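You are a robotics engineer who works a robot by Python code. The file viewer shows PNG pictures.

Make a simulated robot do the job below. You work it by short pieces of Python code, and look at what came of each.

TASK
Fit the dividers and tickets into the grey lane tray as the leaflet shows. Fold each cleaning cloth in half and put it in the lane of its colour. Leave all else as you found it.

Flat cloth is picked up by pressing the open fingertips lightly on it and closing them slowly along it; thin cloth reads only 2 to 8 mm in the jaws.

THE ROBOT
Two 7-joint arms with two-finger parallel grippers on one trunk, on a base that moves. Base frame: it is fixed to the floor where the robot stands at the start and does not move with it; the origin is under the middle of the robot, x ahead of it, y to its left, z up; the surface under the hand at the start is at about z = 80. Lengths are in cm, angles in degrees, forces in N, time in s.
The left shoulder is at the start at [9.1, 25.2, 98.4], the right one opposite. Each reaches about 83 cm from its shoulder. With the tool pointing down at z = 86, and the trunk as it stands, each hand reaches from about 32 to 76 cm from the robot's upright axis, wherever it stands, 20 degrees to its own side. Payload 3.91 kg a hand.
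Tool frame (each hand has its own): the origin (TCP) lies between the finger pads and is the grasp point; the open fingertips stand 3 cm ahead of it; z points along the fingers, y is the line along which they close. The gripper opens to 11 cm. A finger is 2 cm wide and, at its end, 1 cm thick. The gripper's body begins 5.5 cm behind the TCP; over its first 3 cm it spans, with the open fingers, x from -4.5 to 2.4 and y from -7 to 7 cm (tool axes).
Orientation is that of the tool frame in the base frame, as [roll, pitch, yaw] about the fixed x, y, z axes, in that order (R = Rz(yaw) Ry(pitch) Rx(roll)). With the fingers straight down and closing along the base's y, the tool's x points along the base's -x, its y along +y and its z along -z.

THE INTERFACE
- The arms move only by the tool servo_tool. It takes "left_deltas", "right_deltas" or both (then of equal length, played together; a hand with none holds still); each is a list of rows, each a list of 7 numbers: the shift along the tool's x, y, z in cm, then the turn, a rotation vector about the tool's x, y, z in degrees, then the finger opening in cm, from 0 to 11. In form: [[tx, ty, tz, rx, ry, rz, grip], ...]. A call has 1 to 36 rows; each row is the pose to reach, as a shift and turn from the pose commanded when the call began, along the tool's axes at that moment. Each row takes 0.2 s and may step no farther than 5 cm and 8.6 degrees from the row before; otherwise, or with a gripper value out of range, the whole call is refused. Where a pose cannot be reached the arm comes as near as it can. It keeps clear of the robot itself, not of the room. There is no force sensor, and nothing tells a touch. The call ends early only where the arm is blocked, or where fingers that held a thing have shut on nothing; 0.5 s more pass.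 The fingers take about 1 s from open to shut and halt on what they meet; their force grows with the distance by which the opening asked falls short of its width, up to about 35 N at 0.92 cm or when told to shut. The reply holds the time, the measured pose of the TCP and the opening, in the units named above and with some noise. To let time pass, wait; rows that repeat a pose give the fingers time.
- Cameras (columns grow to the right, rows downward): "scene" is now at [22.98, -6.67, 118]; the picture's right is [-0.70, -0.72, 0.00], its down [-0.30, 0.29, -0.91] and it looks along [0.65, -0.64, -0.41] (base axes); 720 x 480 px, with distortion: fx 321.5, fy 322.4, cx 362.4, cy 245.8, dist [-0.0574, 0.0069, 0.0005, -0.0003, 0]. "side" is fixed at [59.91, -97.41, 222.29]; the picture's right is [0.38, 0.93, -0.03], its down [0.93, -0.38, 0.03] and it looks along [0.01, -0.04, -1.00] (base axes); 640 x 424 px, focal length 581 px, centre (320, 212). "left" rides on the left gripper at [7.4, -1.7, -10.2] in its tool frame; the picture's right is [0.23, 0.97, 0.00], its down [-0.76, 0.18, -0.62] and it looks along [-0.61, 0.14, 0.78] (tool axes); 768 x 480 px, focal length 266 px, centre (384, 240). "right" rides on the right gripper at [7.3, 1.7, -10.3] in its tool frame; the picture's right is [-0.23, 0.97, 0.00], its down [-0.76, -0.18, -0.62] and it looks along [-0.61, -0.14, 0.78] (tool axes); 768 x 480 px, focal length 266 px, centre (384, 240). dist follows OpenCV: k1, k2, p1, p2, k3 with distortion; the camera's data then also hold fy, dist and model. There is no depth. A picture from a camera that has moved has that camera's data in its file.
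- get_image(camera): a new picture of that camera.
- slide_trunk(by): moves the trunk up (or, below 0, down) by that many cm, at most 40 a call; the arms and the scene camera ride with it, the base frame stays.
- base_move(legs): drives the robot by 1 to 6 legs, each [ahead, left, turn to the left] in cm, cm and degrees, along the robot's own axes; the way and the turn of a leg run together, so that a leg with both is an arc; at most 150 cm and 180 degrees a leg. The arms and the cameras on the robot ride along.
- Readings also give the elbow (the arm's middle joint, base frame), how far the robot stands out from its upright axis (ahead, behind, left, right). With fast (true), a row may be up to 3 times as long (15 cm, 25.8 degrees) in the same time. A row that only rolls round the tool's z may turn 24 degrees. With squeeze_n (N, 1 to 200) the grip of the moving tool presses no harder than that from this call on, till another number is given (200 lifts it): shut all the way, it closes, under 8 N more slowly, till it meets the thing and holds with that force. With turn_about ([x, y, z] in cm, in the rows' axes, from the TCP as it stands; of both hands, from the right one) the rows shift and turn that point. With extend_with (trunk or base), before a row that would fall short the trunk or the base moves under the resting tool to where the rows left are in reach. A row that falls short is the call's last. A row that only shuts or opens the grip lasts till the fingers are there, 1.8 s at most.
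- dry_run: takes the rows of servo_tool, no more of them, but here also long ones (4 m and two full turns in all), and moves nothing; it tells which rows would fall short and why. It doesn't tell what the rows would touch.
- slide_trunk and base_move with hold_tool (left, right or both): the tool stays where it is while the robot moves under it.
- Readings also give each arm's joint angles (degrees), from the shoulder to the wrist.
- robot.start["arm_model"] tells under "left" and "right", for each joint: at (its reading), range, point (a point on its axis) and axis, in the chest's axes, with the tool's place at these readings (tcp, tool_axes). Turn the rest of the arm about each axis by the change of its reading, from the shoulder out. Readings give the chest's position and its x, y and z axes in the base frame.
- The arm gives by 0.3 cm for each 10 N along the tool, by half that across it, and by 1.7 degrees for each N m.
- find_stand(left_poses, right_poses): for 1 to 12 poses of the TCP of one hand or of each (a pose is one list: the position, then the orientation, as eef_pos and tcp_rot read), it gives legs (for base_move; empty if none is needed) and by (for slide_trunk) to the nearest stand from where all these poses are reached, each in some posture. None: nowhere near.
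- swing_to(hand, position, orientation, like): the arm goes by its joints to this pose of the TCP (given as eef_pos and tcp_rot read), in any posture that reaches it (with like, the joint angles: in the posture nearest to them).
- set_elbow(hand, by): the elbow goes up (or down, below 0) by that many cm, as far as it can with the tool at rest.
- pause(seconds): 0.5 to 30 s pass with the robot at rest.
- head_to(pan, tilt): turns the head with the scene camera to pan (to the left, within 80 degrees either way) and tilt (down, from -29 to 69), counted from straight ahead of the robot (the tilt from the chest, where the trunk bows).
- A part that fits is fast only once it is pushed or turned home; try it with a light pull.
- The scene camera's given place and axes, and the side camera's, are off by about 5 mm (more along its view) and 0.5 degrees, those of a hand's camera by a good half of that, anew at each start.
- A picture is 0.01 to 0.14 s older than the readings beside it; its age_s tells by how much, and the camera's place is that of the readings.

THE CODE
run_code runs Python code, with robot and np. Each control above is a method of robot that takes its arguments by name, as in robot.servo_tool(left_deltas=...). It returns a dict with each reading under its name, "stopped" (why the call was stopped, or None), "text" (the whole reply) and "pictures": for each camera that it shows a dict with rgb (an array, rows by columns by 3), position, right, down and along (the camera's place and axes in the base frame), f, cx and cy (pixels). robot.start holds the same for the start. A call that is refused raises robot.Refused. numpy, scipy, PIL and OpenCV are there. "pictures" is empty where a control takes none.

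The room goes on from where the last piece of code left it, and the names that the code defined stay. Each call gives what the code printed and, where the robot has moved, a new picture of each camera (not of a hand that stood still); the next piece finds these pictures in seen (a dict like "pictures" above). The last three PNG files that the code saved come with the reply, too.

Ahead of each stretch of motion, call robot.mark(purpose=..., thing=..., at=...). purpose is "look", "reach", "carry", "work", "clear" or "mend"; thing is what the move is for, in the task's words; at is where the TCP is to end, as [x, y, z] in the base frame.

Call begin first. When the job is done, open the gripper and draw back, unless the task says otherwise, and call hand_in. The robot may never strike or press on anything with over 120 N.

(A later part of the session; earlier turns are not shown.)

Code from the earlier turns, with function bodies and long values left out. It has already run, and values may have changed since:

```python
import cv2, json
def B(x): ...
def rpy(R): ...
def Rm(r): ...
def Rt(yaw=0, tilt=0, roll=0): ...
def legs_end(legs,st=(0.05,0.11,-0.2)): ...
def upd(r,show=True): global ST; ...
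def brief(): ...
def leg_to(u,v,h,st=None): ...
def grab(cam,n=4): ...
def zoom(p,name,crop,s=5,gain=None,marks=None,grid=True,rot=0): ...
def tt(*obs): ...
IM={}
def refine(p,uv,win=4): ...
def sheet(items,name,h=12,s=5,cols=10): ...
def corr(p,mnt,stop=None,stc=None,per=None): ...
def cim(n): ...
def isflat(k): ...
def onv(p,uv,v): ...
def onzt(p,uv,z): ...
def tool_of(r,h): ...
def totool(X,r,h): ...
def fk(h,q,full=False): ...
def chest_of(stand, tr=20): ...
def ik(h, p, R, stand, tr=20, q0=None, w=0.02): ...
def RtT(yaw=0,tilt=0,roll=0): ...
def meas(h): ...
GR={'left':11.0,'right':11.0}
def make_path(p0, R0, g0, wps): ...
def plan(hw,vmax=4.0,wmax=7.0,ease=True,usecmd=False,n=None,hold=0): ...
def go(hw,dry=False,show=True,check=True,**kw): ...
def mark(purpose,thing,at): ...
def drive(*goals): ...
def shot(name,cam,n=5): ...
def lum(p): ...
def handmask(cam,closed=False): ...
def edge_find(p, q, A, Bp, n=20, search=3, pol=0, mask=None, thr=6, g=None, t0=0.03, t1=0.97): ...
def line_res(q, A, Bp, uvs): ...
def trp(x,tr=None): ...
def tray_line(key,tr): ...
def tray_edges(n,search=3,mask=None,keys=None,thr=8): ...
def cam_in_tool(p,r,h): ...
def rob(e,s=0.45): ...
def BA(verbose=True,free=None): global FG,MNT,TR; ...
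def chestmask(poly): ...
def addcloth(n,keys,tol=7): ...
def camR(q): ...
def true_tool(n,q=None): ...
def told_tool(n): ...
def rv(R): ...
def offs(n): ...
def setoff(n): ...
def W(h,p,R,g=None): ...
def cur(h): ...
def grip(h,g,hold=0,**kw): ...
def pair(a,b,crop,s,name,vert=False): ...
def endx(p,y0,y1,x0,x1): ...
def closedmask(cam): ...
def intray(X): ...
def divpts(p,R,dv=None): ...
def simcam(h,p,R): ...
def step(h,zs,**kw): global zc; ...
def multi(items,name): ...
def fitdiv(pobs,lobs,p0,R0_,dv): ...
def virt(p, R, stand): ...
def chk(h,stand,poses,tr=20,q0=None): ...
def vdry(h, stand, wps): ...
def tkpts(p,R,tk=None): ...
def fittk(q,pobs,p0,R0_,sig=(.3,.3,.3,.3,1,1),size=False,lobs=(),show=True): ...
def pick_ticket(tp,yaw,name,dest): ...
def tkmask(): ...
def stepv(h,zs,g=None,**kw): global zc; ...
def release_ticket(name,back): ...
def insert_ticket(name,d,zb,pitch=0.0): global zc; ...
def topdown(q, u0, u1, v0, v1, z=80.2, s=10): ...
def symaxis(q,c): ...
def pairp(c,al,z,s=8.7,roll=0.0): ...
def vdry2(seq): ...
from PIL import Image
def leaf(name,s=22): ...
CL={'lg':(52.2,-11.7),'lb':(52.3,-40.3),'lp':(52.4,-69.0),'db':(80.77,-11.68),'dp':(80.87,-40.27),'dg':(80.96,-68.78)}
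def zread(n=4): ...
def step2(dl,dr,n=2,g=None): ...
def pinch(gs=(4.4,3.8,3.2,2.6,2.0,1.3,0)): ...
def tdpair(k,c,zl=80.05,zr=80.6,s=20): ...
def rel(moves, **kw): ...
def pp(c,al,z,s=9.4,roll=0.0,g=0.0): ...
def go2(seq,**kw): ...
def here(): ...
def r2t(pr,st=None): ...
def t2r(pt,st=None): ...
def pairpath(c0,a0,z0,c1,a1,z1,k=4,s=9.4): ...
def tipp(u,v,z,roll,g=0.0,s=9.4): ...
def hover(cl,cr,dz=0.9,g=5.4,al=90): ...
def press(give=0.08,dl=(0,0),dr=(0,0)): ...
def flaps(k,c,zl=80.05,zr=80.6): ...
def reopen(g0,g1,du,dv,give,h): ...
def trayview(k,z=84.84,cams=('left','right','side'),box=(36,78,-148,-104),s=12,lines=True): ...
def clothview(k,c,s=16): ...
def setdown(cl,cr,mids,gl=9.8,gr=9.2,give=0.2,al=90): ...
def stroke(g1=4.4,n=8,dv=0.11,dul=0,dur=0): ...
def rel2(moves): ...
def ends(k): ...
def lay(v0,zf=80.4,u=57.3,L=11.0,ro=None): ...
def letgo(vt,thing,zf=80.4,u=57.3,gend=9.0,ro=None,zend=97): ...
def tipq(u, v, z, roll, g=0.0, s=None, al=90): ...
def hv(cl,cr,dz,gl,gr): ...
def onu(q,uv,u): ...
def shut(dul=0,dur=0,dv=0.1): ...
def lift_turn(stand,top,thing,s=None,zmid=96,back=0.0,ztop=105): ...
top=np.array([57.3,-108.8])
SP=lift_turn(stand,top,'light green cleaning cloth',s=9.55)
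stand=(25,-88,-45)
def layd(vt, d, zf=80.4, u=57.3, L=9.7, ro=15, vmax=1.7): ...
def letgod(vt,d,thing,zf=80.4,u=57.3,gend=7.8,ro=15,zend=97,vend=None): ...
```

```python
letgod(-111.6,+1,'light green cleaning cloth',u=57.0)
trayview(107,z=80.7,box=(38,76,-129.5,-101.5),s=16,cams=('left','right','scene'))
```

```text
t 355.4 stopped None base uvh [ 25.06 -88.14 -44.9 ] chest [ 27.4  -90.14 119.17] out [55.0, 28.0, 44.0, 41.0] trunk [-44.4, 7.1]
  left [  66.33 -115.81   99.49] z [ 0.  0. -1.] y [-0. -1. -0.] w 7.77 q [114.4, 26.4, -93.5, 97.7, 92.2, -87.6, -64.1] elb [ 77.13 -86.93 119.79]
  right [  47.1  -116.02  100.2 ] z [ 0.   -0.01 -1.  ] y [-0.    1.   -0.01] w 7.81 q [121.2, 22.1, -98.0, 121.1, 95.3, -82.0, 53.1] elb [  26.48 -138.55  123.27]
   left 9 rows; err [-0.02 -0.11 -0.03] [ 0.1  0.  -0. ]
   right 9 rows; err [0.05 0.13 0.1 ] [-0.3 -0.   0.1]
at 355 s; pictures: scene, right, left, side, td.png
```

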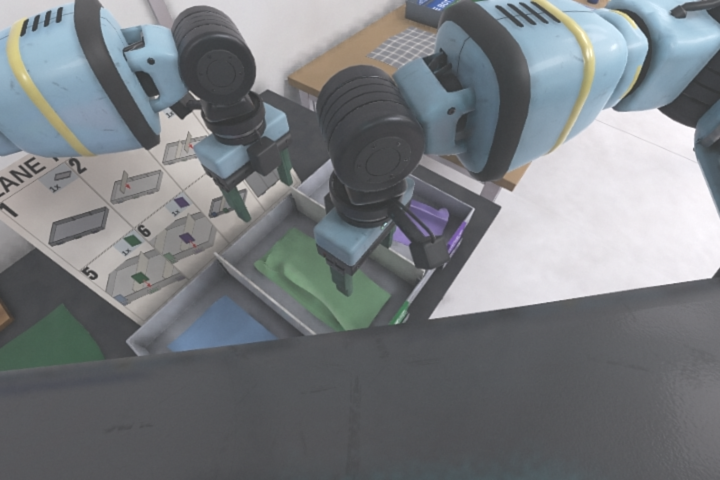

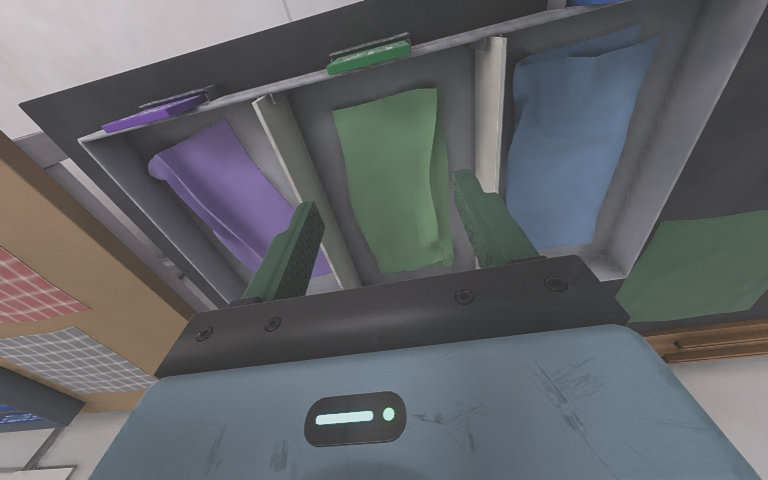

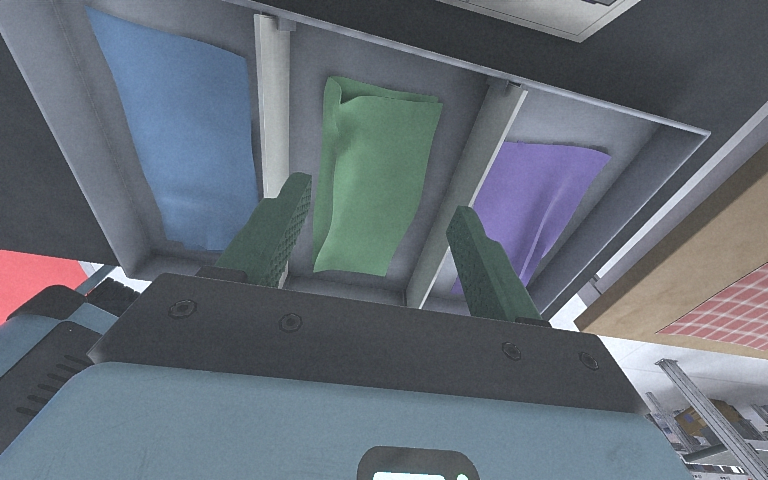

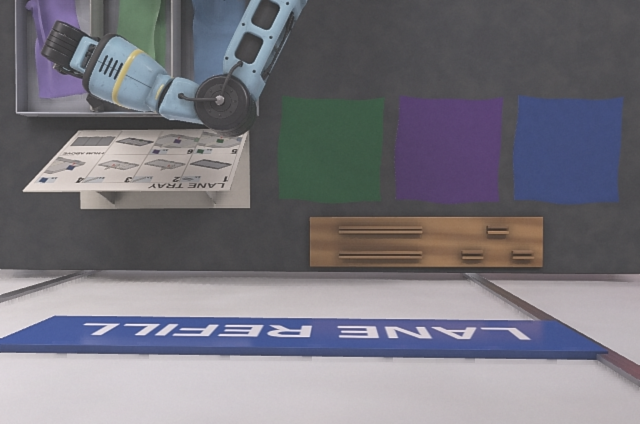

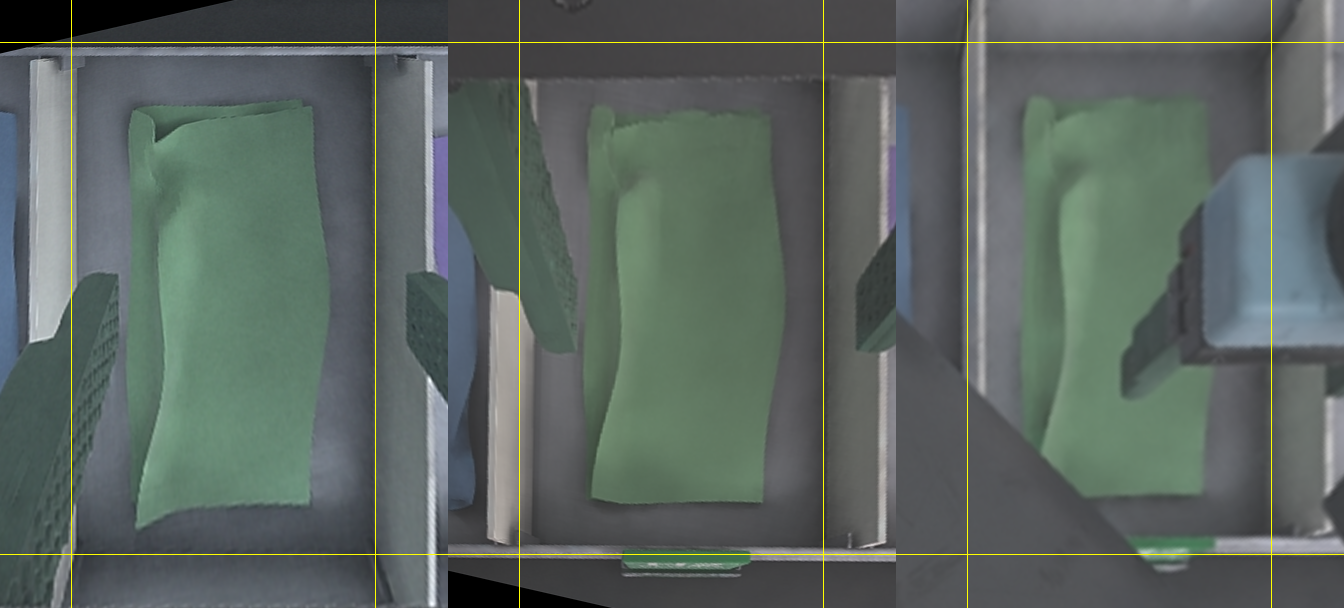

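```python
zoom(IM['L92'][0],'/tmp/a.png',(490,200,768,440),4,'auto');zoom(IM['R92'][0],'/tmp/b.png',(0,190,240,440),4,'auto')
q=cim('L92');print('far top',onzt(q,(562,223),80.7),'far bottom',onzt(q,(603,228),80.4),onzt(q,(615,236),80.4))
q=cim('R92');print('near top',onzt(q,(106,211),81.2),'near bottom',onzt(q,(62,233),81.0))
ims=[]
for n,z in (('L73',80.5),('R73',81.1),('L107',80.5),('R107',81.1)):
    a,us,vs=topdown(cim(n),40,74,-146,-123,z=z,s=18);lo,hi=np.percentile(a,[1,99.5]);ims.append(np.clip((a-lo)/(hi-lo)*255,0,255))
Image.fromarray(np.hstack(ims).astype(np.uint8)).save('/tmp/c.png')
```

```text
far top [  67.66 -128.17   80.7 ] far bottom [  68.   -129.95   80.4 ] [  67.83 -130.62   80.4 ]
near top [  43.08 -132.19   81.2 ] near bottom [  43.42 -134.44   81.  ]
at 355 s; pictures: a.png, b.png, c.png
```

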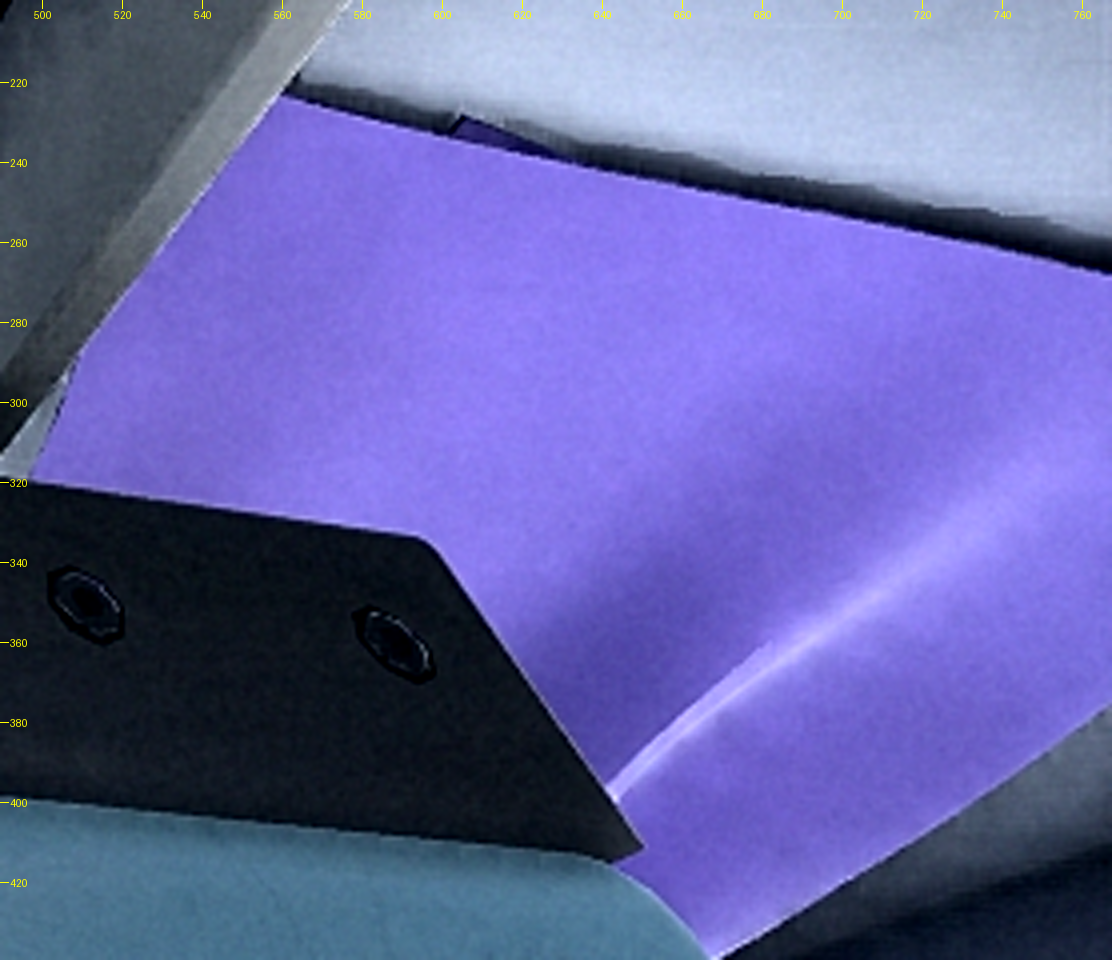

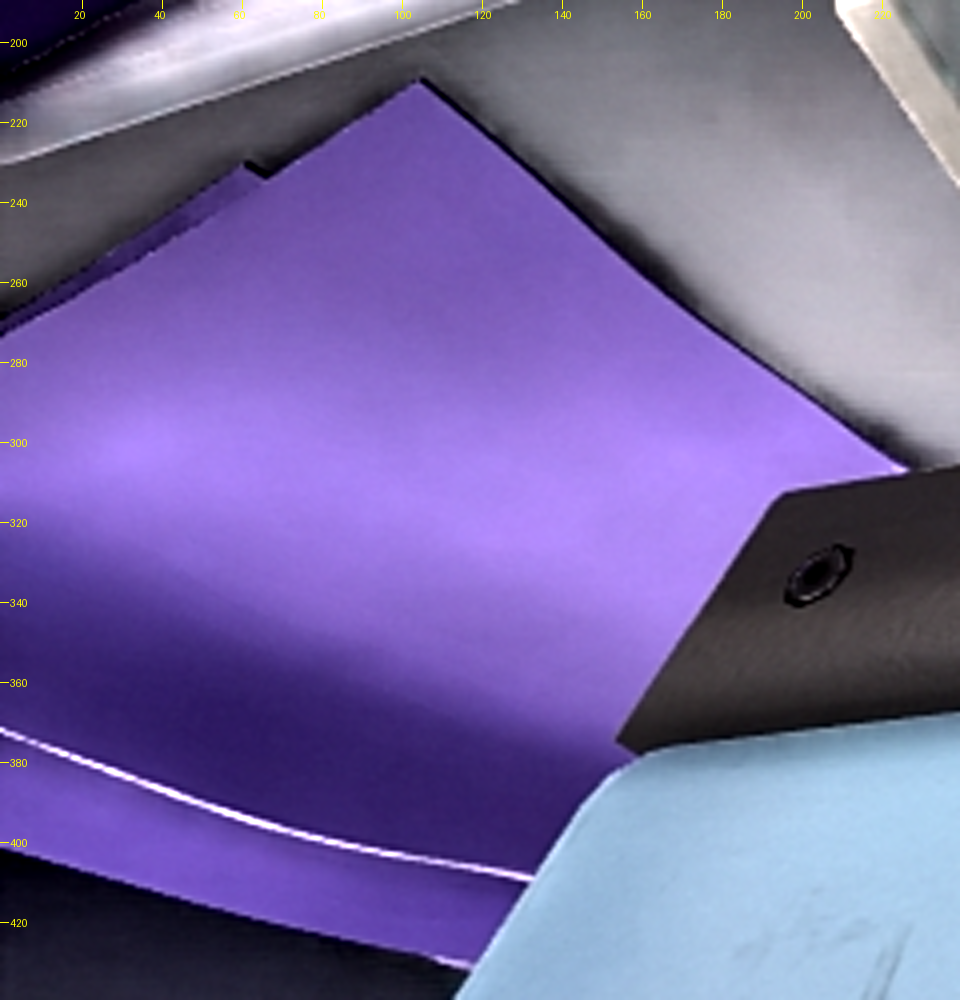

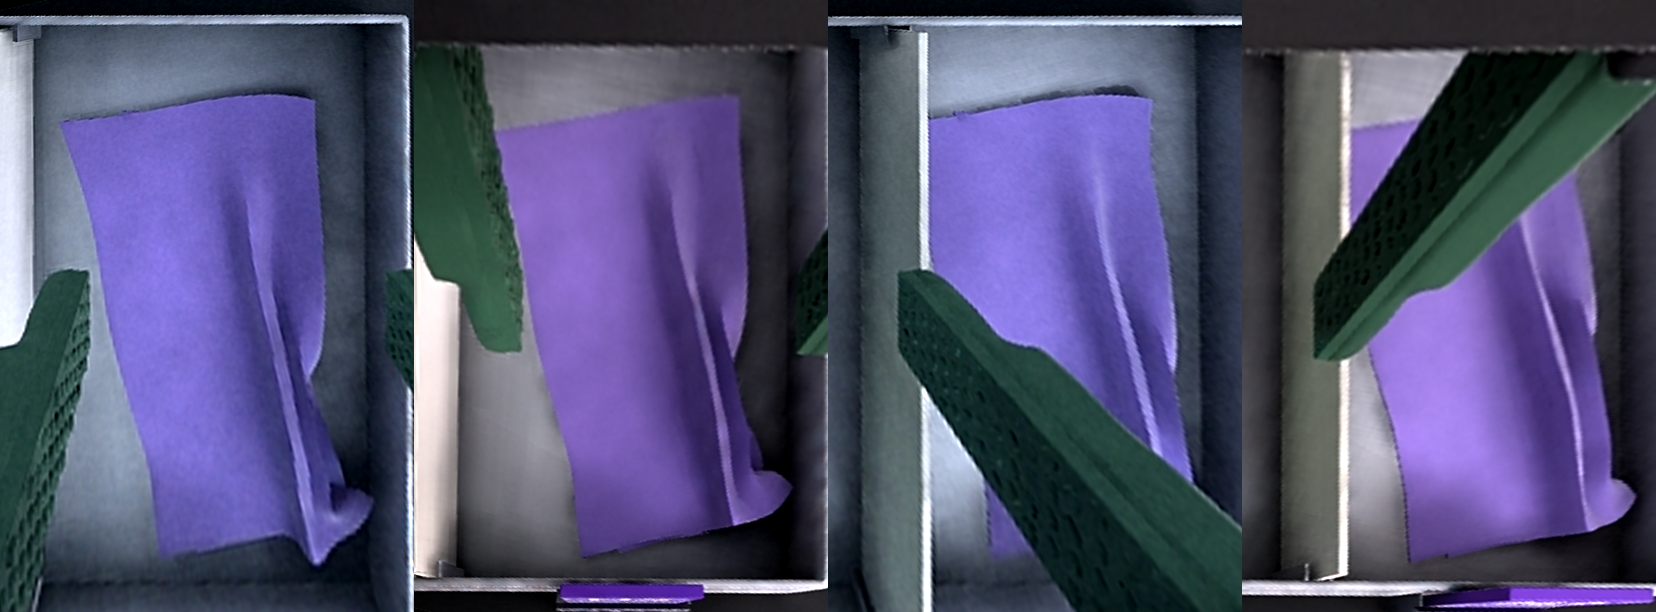

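```python
c=np.array(CL['dg'])+[0.1,-0.4]
mark('reach','dark green cleaning cloth',[c[0],c[1],83])
drive((28.5,-68.8,0))
clothview(108,c)
```

```text
t 358.2 stopped None base uvh [ 28.66 -68.46  -0.1 ] chest [ 31.75 -68.55 119.17] out [55.0, 28.0, 44.0, 41.0] trunk [-44.3, 7.1]
  left [ 77.45 -59.36  99.46] z [ 0. -0. -1.] y [ 0.7  -0.71  0.  ] w 7.77 q [114.4, 26.4, -93.5, 97.7, 92.1, -87.5, -64.0] elb [ 64.81 -31.33 119.81]
  right [ 63.98 -73.09 100.21] z [ 0. -0. -1.] y [-0.71  0.71 -0.01] w 7.81 q [121.3, 22.1, -98.0, 121.0, 95.3, -82.0, 53.0] elb [  65.11 -103.62  123.4 ]
at 358 s; pictures: scene, right, left, side, td.png
```

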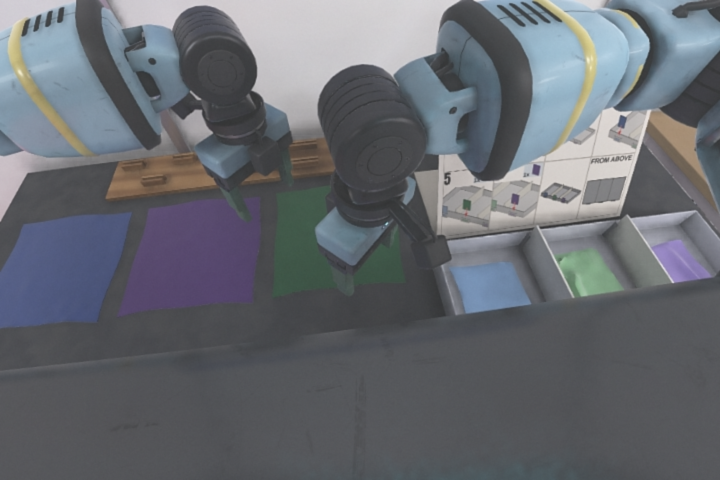

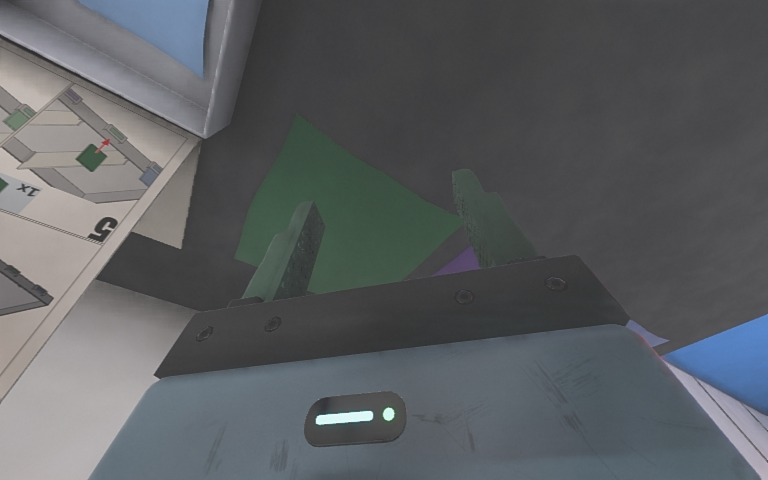

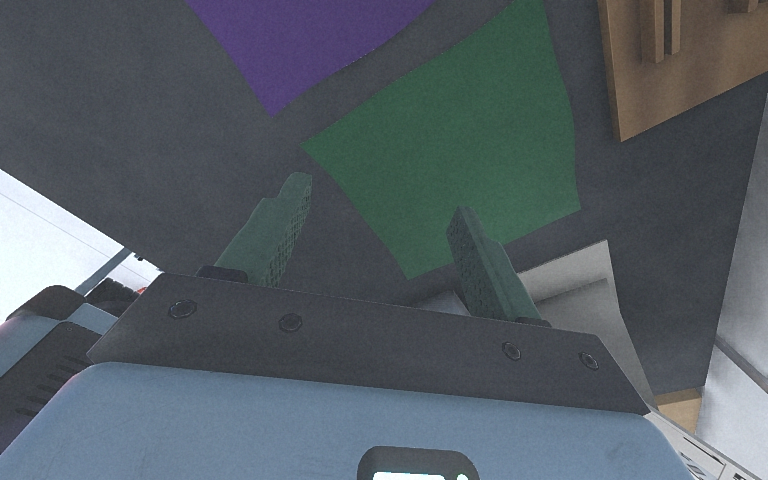

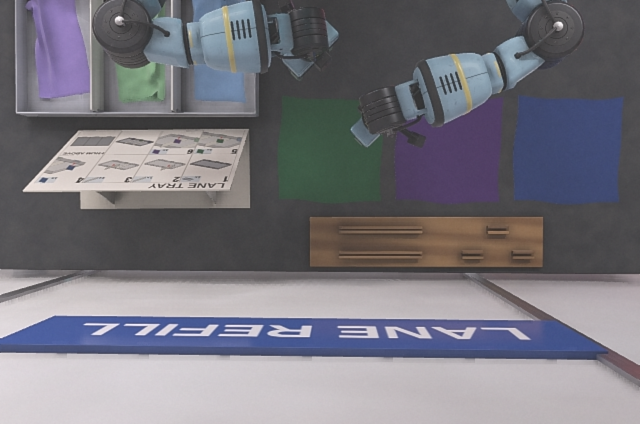

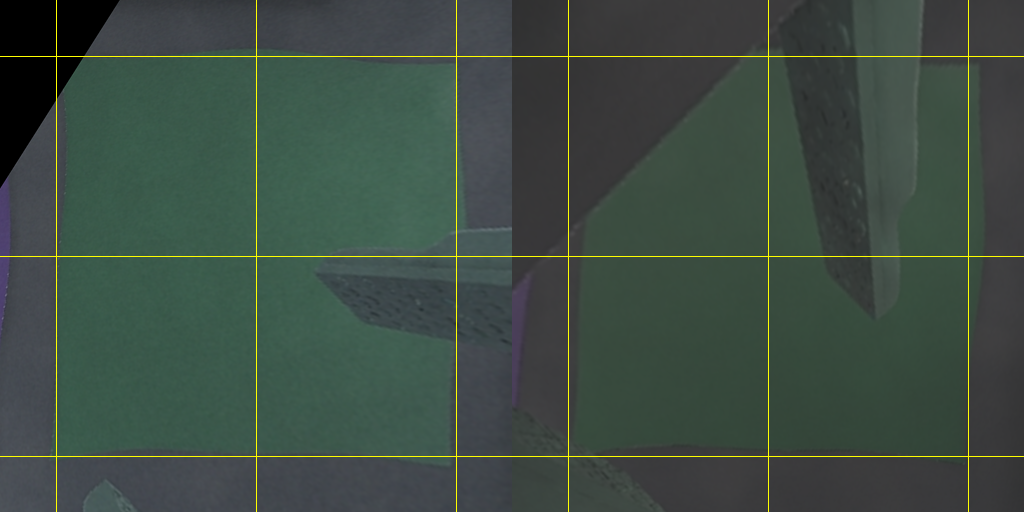

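```python
shot('S108','side',6);q=cim('S108');p,R=meas('left')
a,us,vs=topdown(q,70,90,-68,-44,z=111,s=35);a=np.ascontiguousarray(np.clip((a/110)**0.8*255,0,255).astype(np.uint8))
for x in (7.4,9,10,11):
    P1=p+R@np.array([x,-6,-11.5]);P2=p+R@np.array([x,3,-11.5]);f=lambda P:(int((-44-P[1])*35),int((90-P[0])*35));cv2.line(a,f(P1),f(P2),(255,255,0),1)
for y in (-4,-1.7,0):
    P1=p+R@np.array([4,y,-11.5]);P2=p+R@np.array([12,y,-11.5]);cv2.line(a,f(P1),f(P2),(255,0,0),1)
Image.fromarray(a).save('/tmp/a.png')
print('leaflet corners',onzt(q,(249,129),80.4),onzt(q,(232,191),106.4))
qq=cim('R108');print('from right cam: bottom-left corner',onzt(qq,(196,138),80.8))
```

```text
leaflet corners [ 76.51 -88.83  80.4 ] [ 91.86 -88.18 106.4 ]
from right cam: bottom-left corner [ 76.41 -90.01  80.8 ]
at 358 s; pictures: a.png
```

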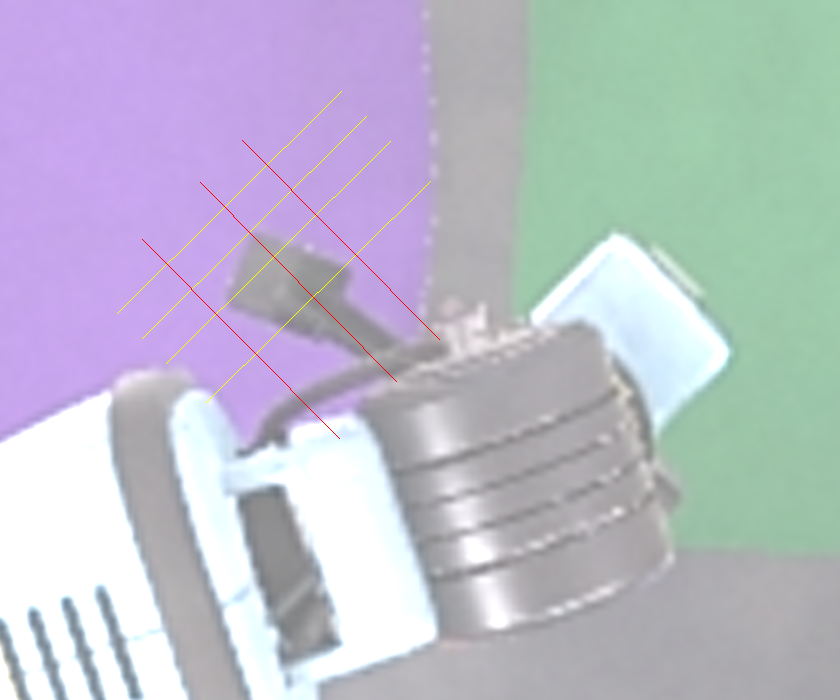

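```python
c=np.array([80.9,-69.6])
setdown((81.0,-59.6),(80.8,-79.4),[pp((77.5,-68.2),72,94.5,9.7,0,7.8)],gl=7.8,gr=7.8,give=0.15)
tdpair(109,c);flaps(109,c);
```

```text
13 every row is in reach
t 361.2 stopped None base uvh [ 28.66 -68.45  -0.1 ] chest [ 31.68 -68.56 119.23] out [58.0, 28.0, 41.0, 42.0] trunk [-44.3, 7.1]
  left [ 81.   -59.58  82.84] z [ 0.  0. -1.] y [1. 0. 0.] w 7.77 q [99.1, 20.0, -100.6, 80.5, 80.2, -73.7, -26.8] elb [ 65.05 -34.77 110.98]
  right [ 80.85 -79.44  83.58] z [ 0. -0. -1.] y [-1. -0.  0.] w 7.81 q [103.3, 22.1, -105.6, 82.9, 84.3, -70.7, -27.4] elb [  65.03 -103.67  113.11]
left give 0.15
right give 0.23
left: far edge 93.33 near edge 68.98 len 24.35 | flaps far 8.44 near 8.14 w 7.77
right: far edge 93.38 near edge 68.48 len 24.90 | flaps far 8.62 near 8.47 w 7.81
at 361 s; pictures: scene, right, left, side, td.png
```

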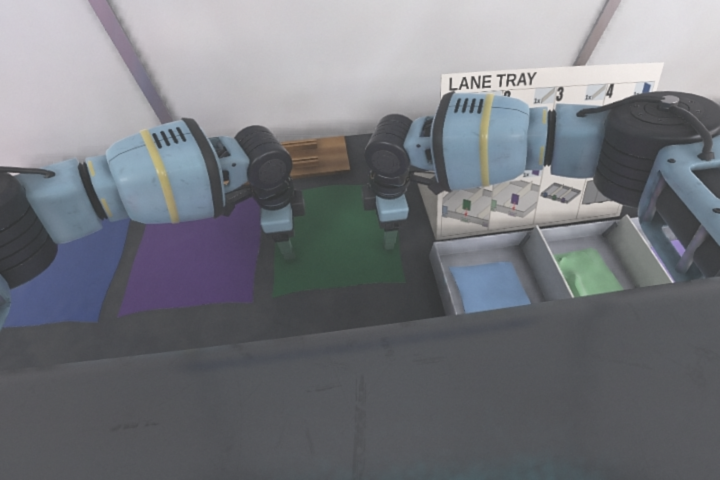

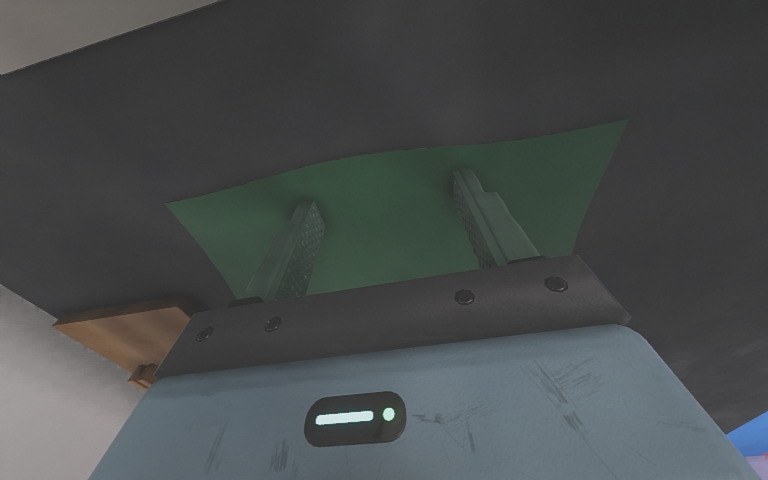

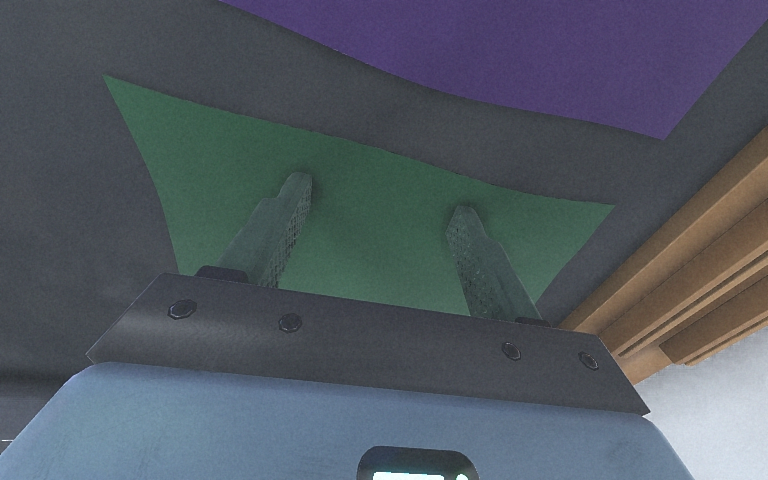

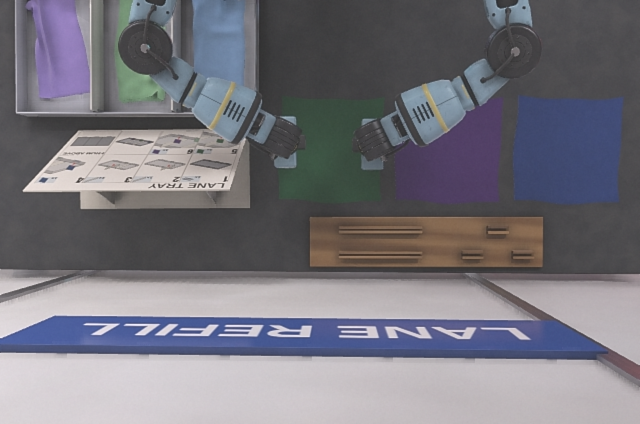

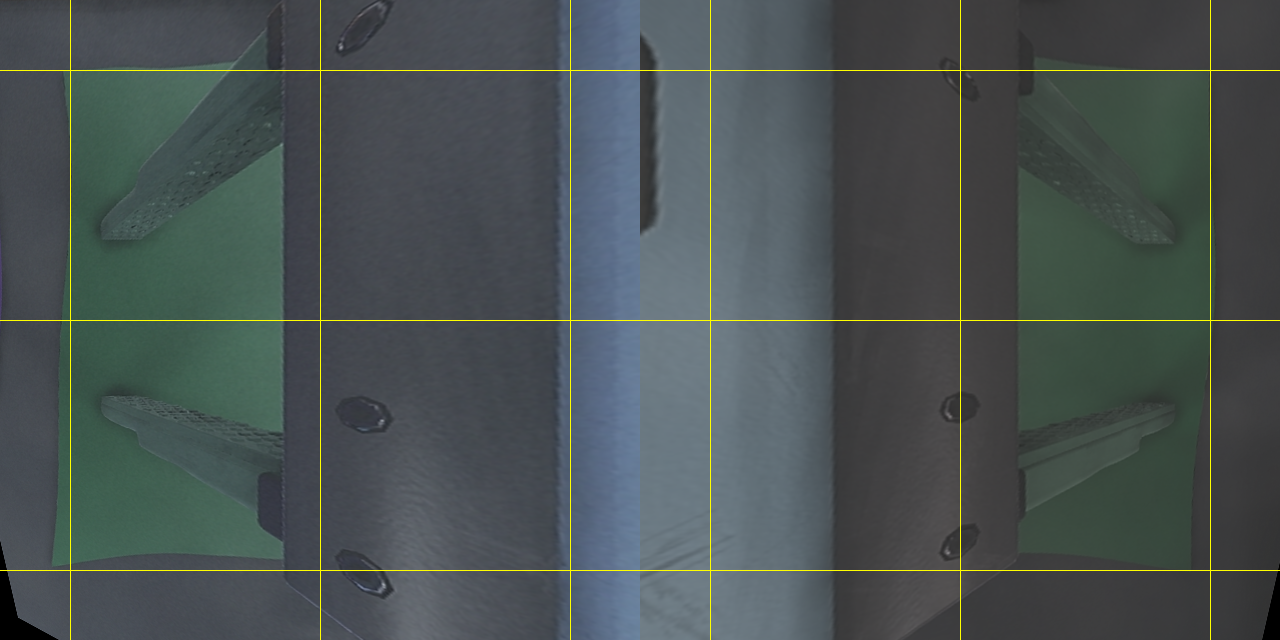

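```python
mark('work','dark green cleaning cloth',[80.5,-69.5,83])
stroke(3.8,7,0.0,dul=-0.9)
tdpair(110,c);flaps(110,c);ends(110)
```

```text
left t 362.9 cmd 82.69 meas 82.82 give 0.13 [ 80.17 -59.6 ] w 3.8 None
right t 362.9 cmd 83.35 meas 83.54 give 0.19 [ 80.8  -79.38] w 3.82 None
left: far edge 93.08 near edge 68.98 len 24.10 | flaps far 11.01 near 9.29 w 3.8
right: far edge 91.93 near edge 70.18 len 21.75 | flaps far 9.21 near 8.72 w 3.82
at 363 s; pictures: scene, right, left, side, td.png, a.png
```

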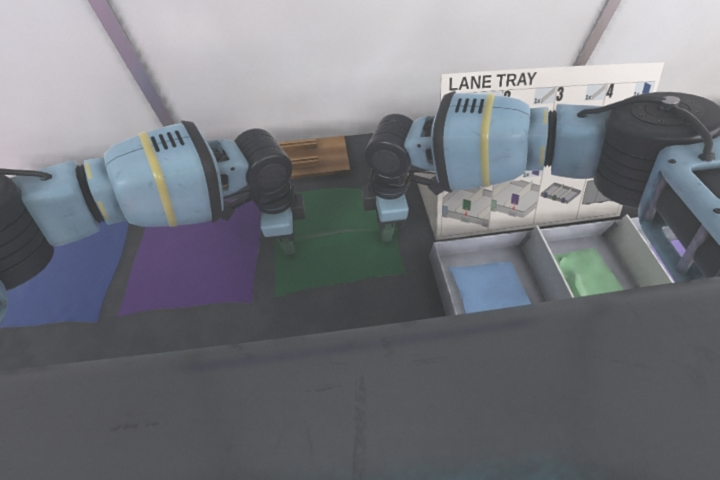

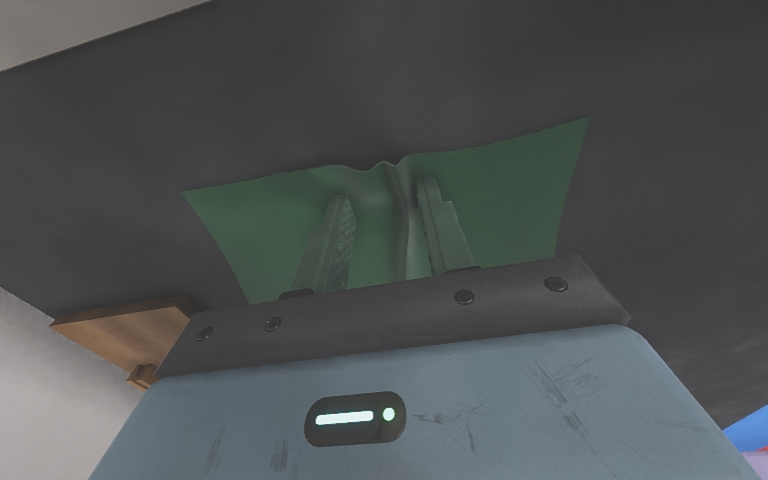

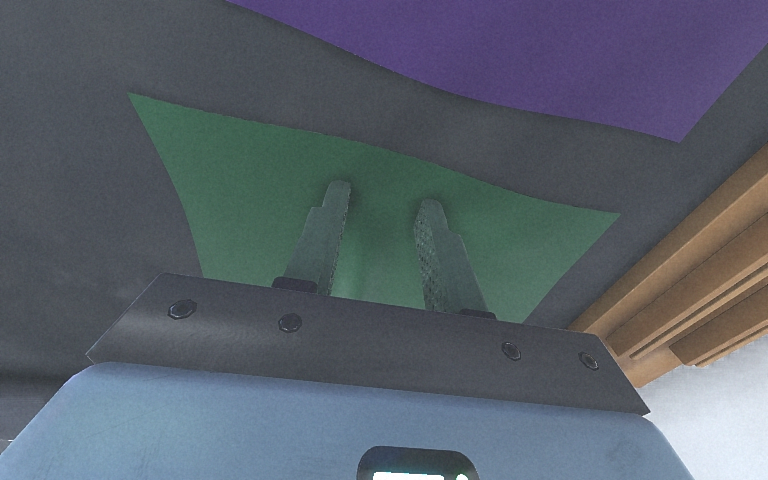

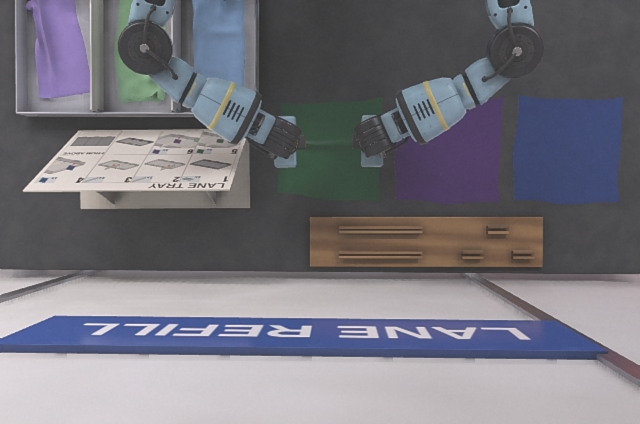

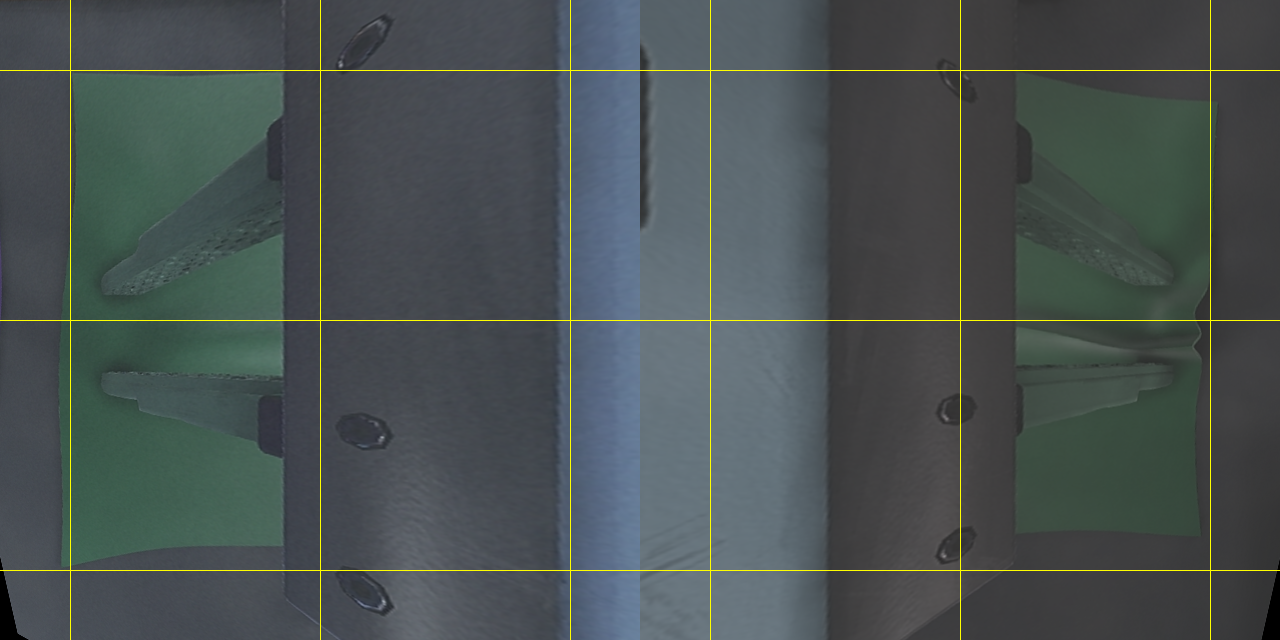

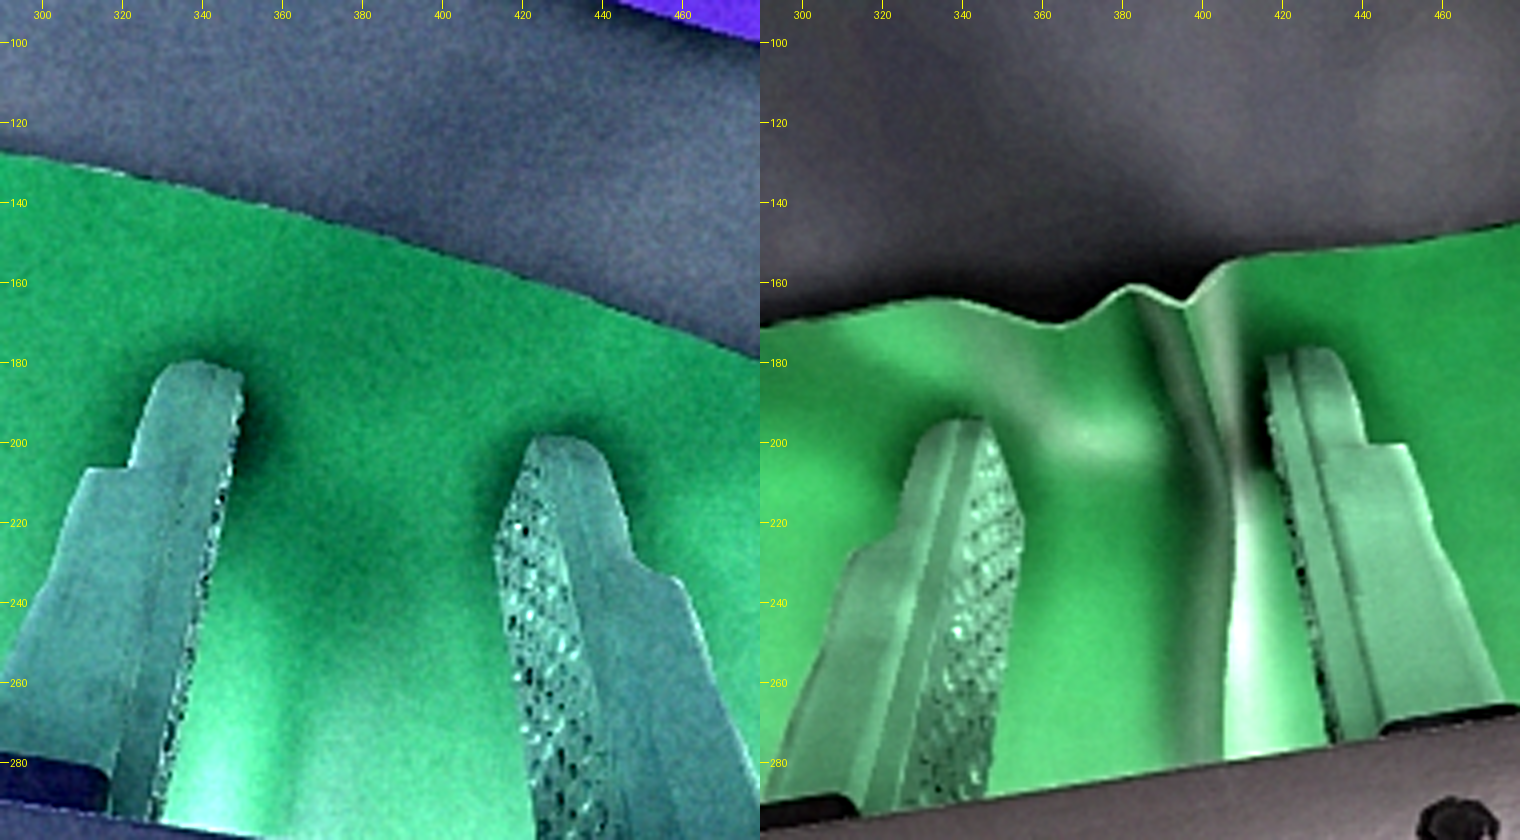

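```python
tdpair(111,c);ends(111);flaps(111,c)
Image.fromarray(np.hstack([IM['L111'][0]['rgb'],IM['R111'][0]['rgb']]).astype(np.uint8)).save('/tmp/full.png')
print(meas('left'),meas('right'))
```

```text
left: far edge 93.08 near edge 68.98 len 24.10 | flaps far 11.01 near 9.29 w 3.8
right: far edge 91.93 near edge 70.18 len 21.75 | flaps far 9.21 near 8.72 w 3.82
(array([ 80.17, -59.6 ,  82.82]), array([[ 0.,  1.,  0.],
       [ 1., -0.,  0.],
       [ 0.,  0., -1.]])) (array([ 80.8 , -79.38,  83.54]), array([[ 0., -1., -0.],
       [-1., -0.,  0.],
       [-0.,  0., -1.]]))
at 363 s; pictures: td.png, a.png, full.png
```

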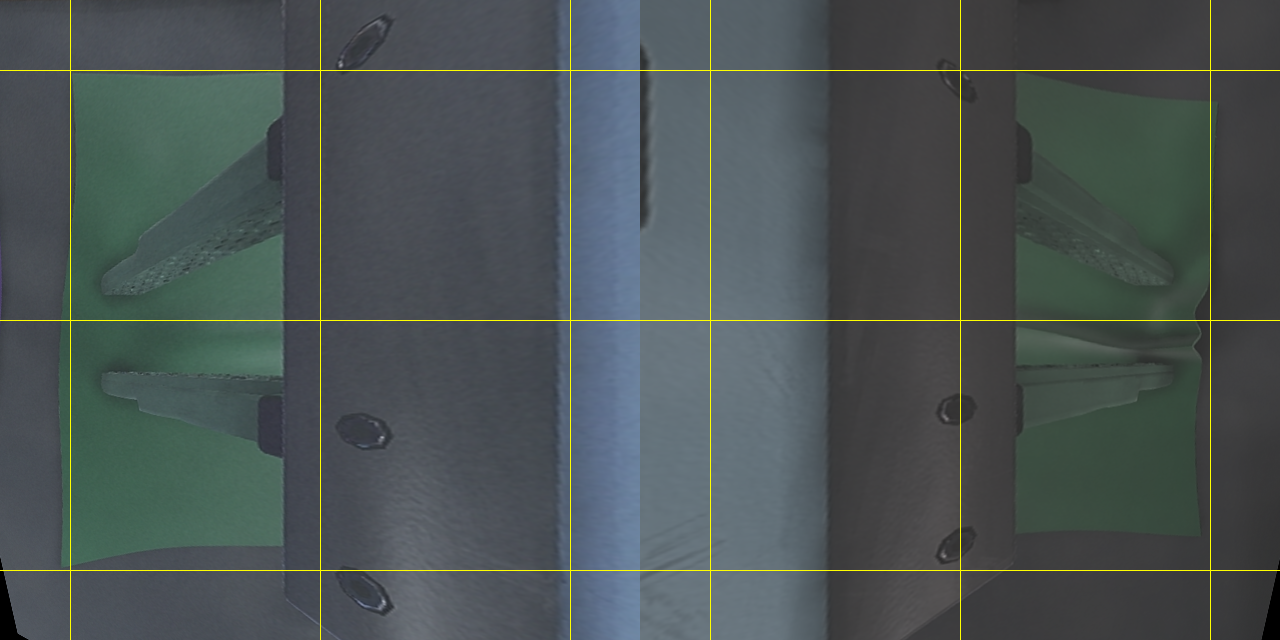

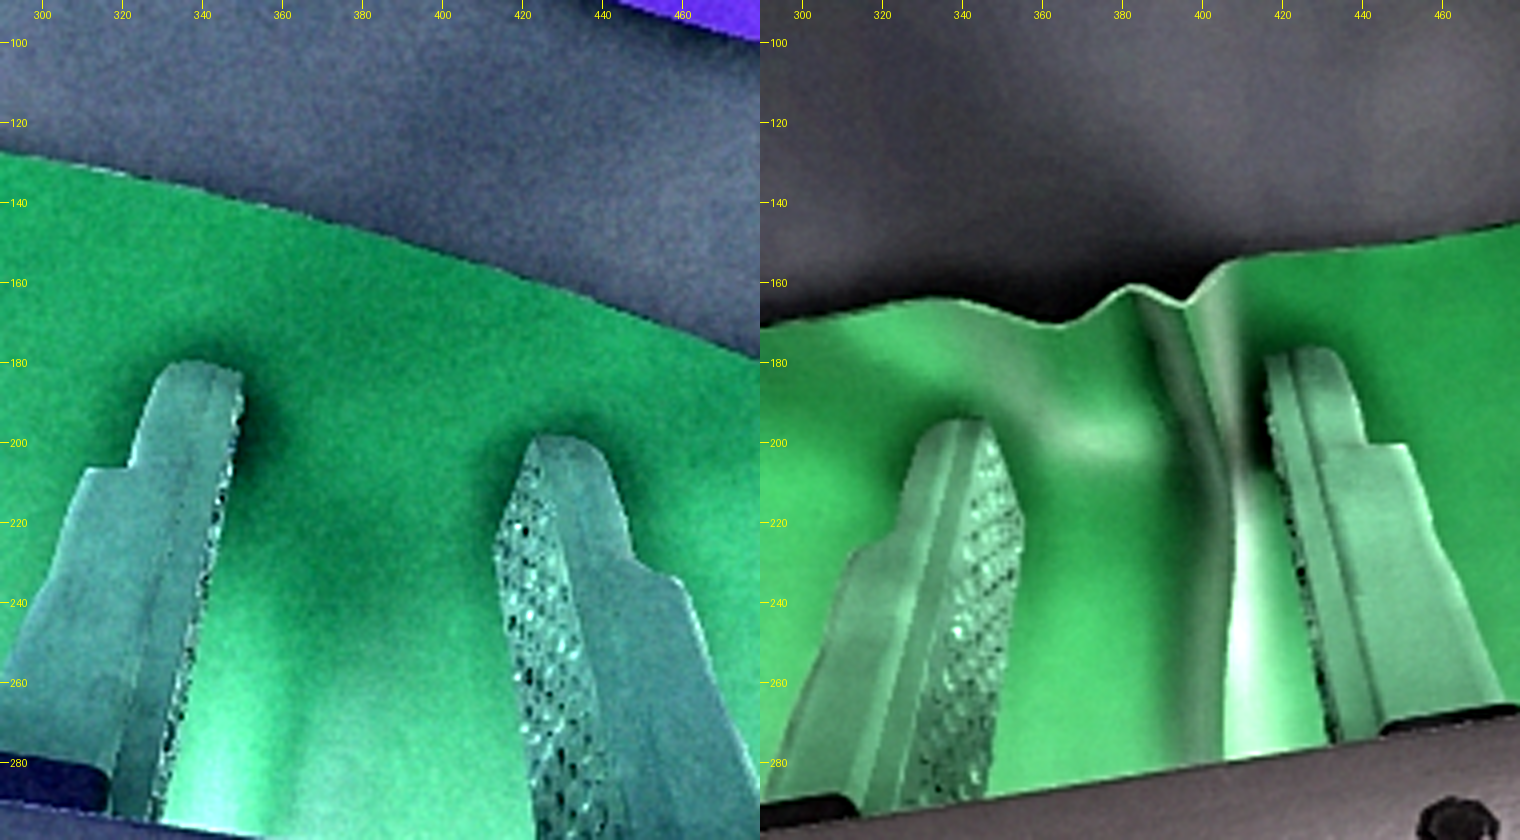

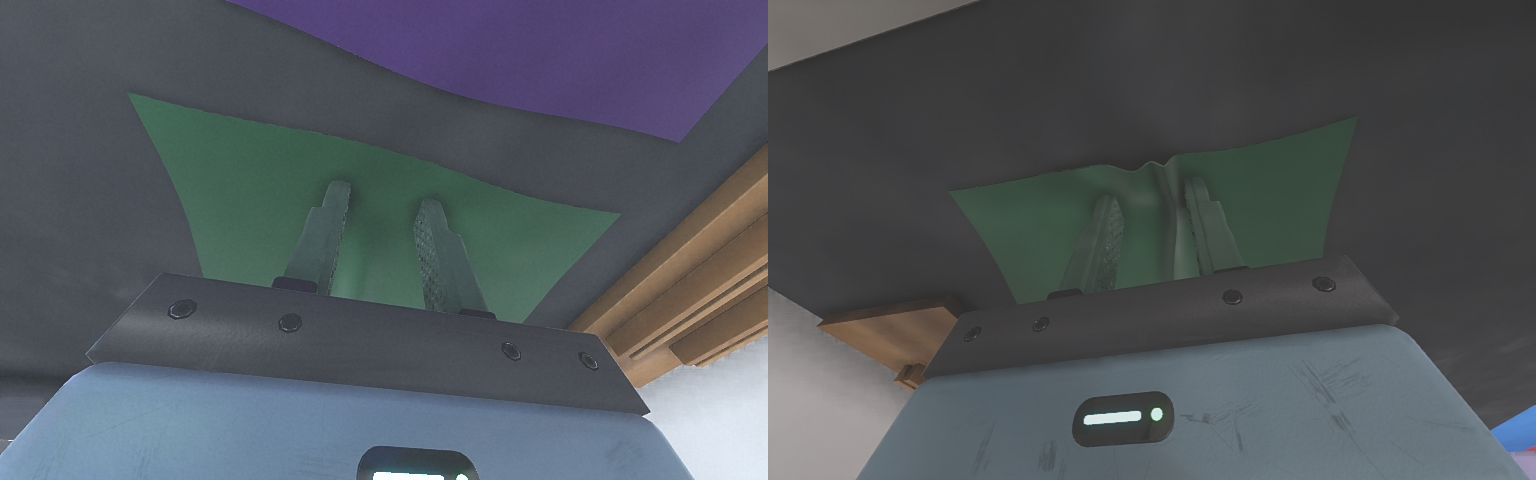

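```python
mark('mend','dark green cleaning cloth',[81.0,-60.4,82.8])
rel({'left':reopen(3.8,7.8,0.85,-0.6,0.2,'left')})
mark('reach','dark green cleaning cloth',[80.5,-61.0,82.8])
n=8
rel({'left':[((-0.55*i/n,-0.11*i,0),7.8+(3.8-7.8)*i/n) for i in range(1,n+1)]})
tdpair(112,c);ends(112);flaps(112,c)
```

```text
left t 364.9 cmd 82.64 meas 82.82 give 0.18 [ 80.93 -60.21] w 7.81 None
left t 366.8 cmd 82.64 meas 82.82 give 0.18 [ 80.49 -60.91] w 3.78 None
left: far edge 93.03 near edge 69.43 len 23.60 | flaps far 10.65 near 9.17 w 3.78
right: far edge 91.93 near edge 70.18 len 21.75 | flaps far 9.23 near 8.72 w 3.8
at 367 s; pictures: scene, left, side, td.png, a.png
```

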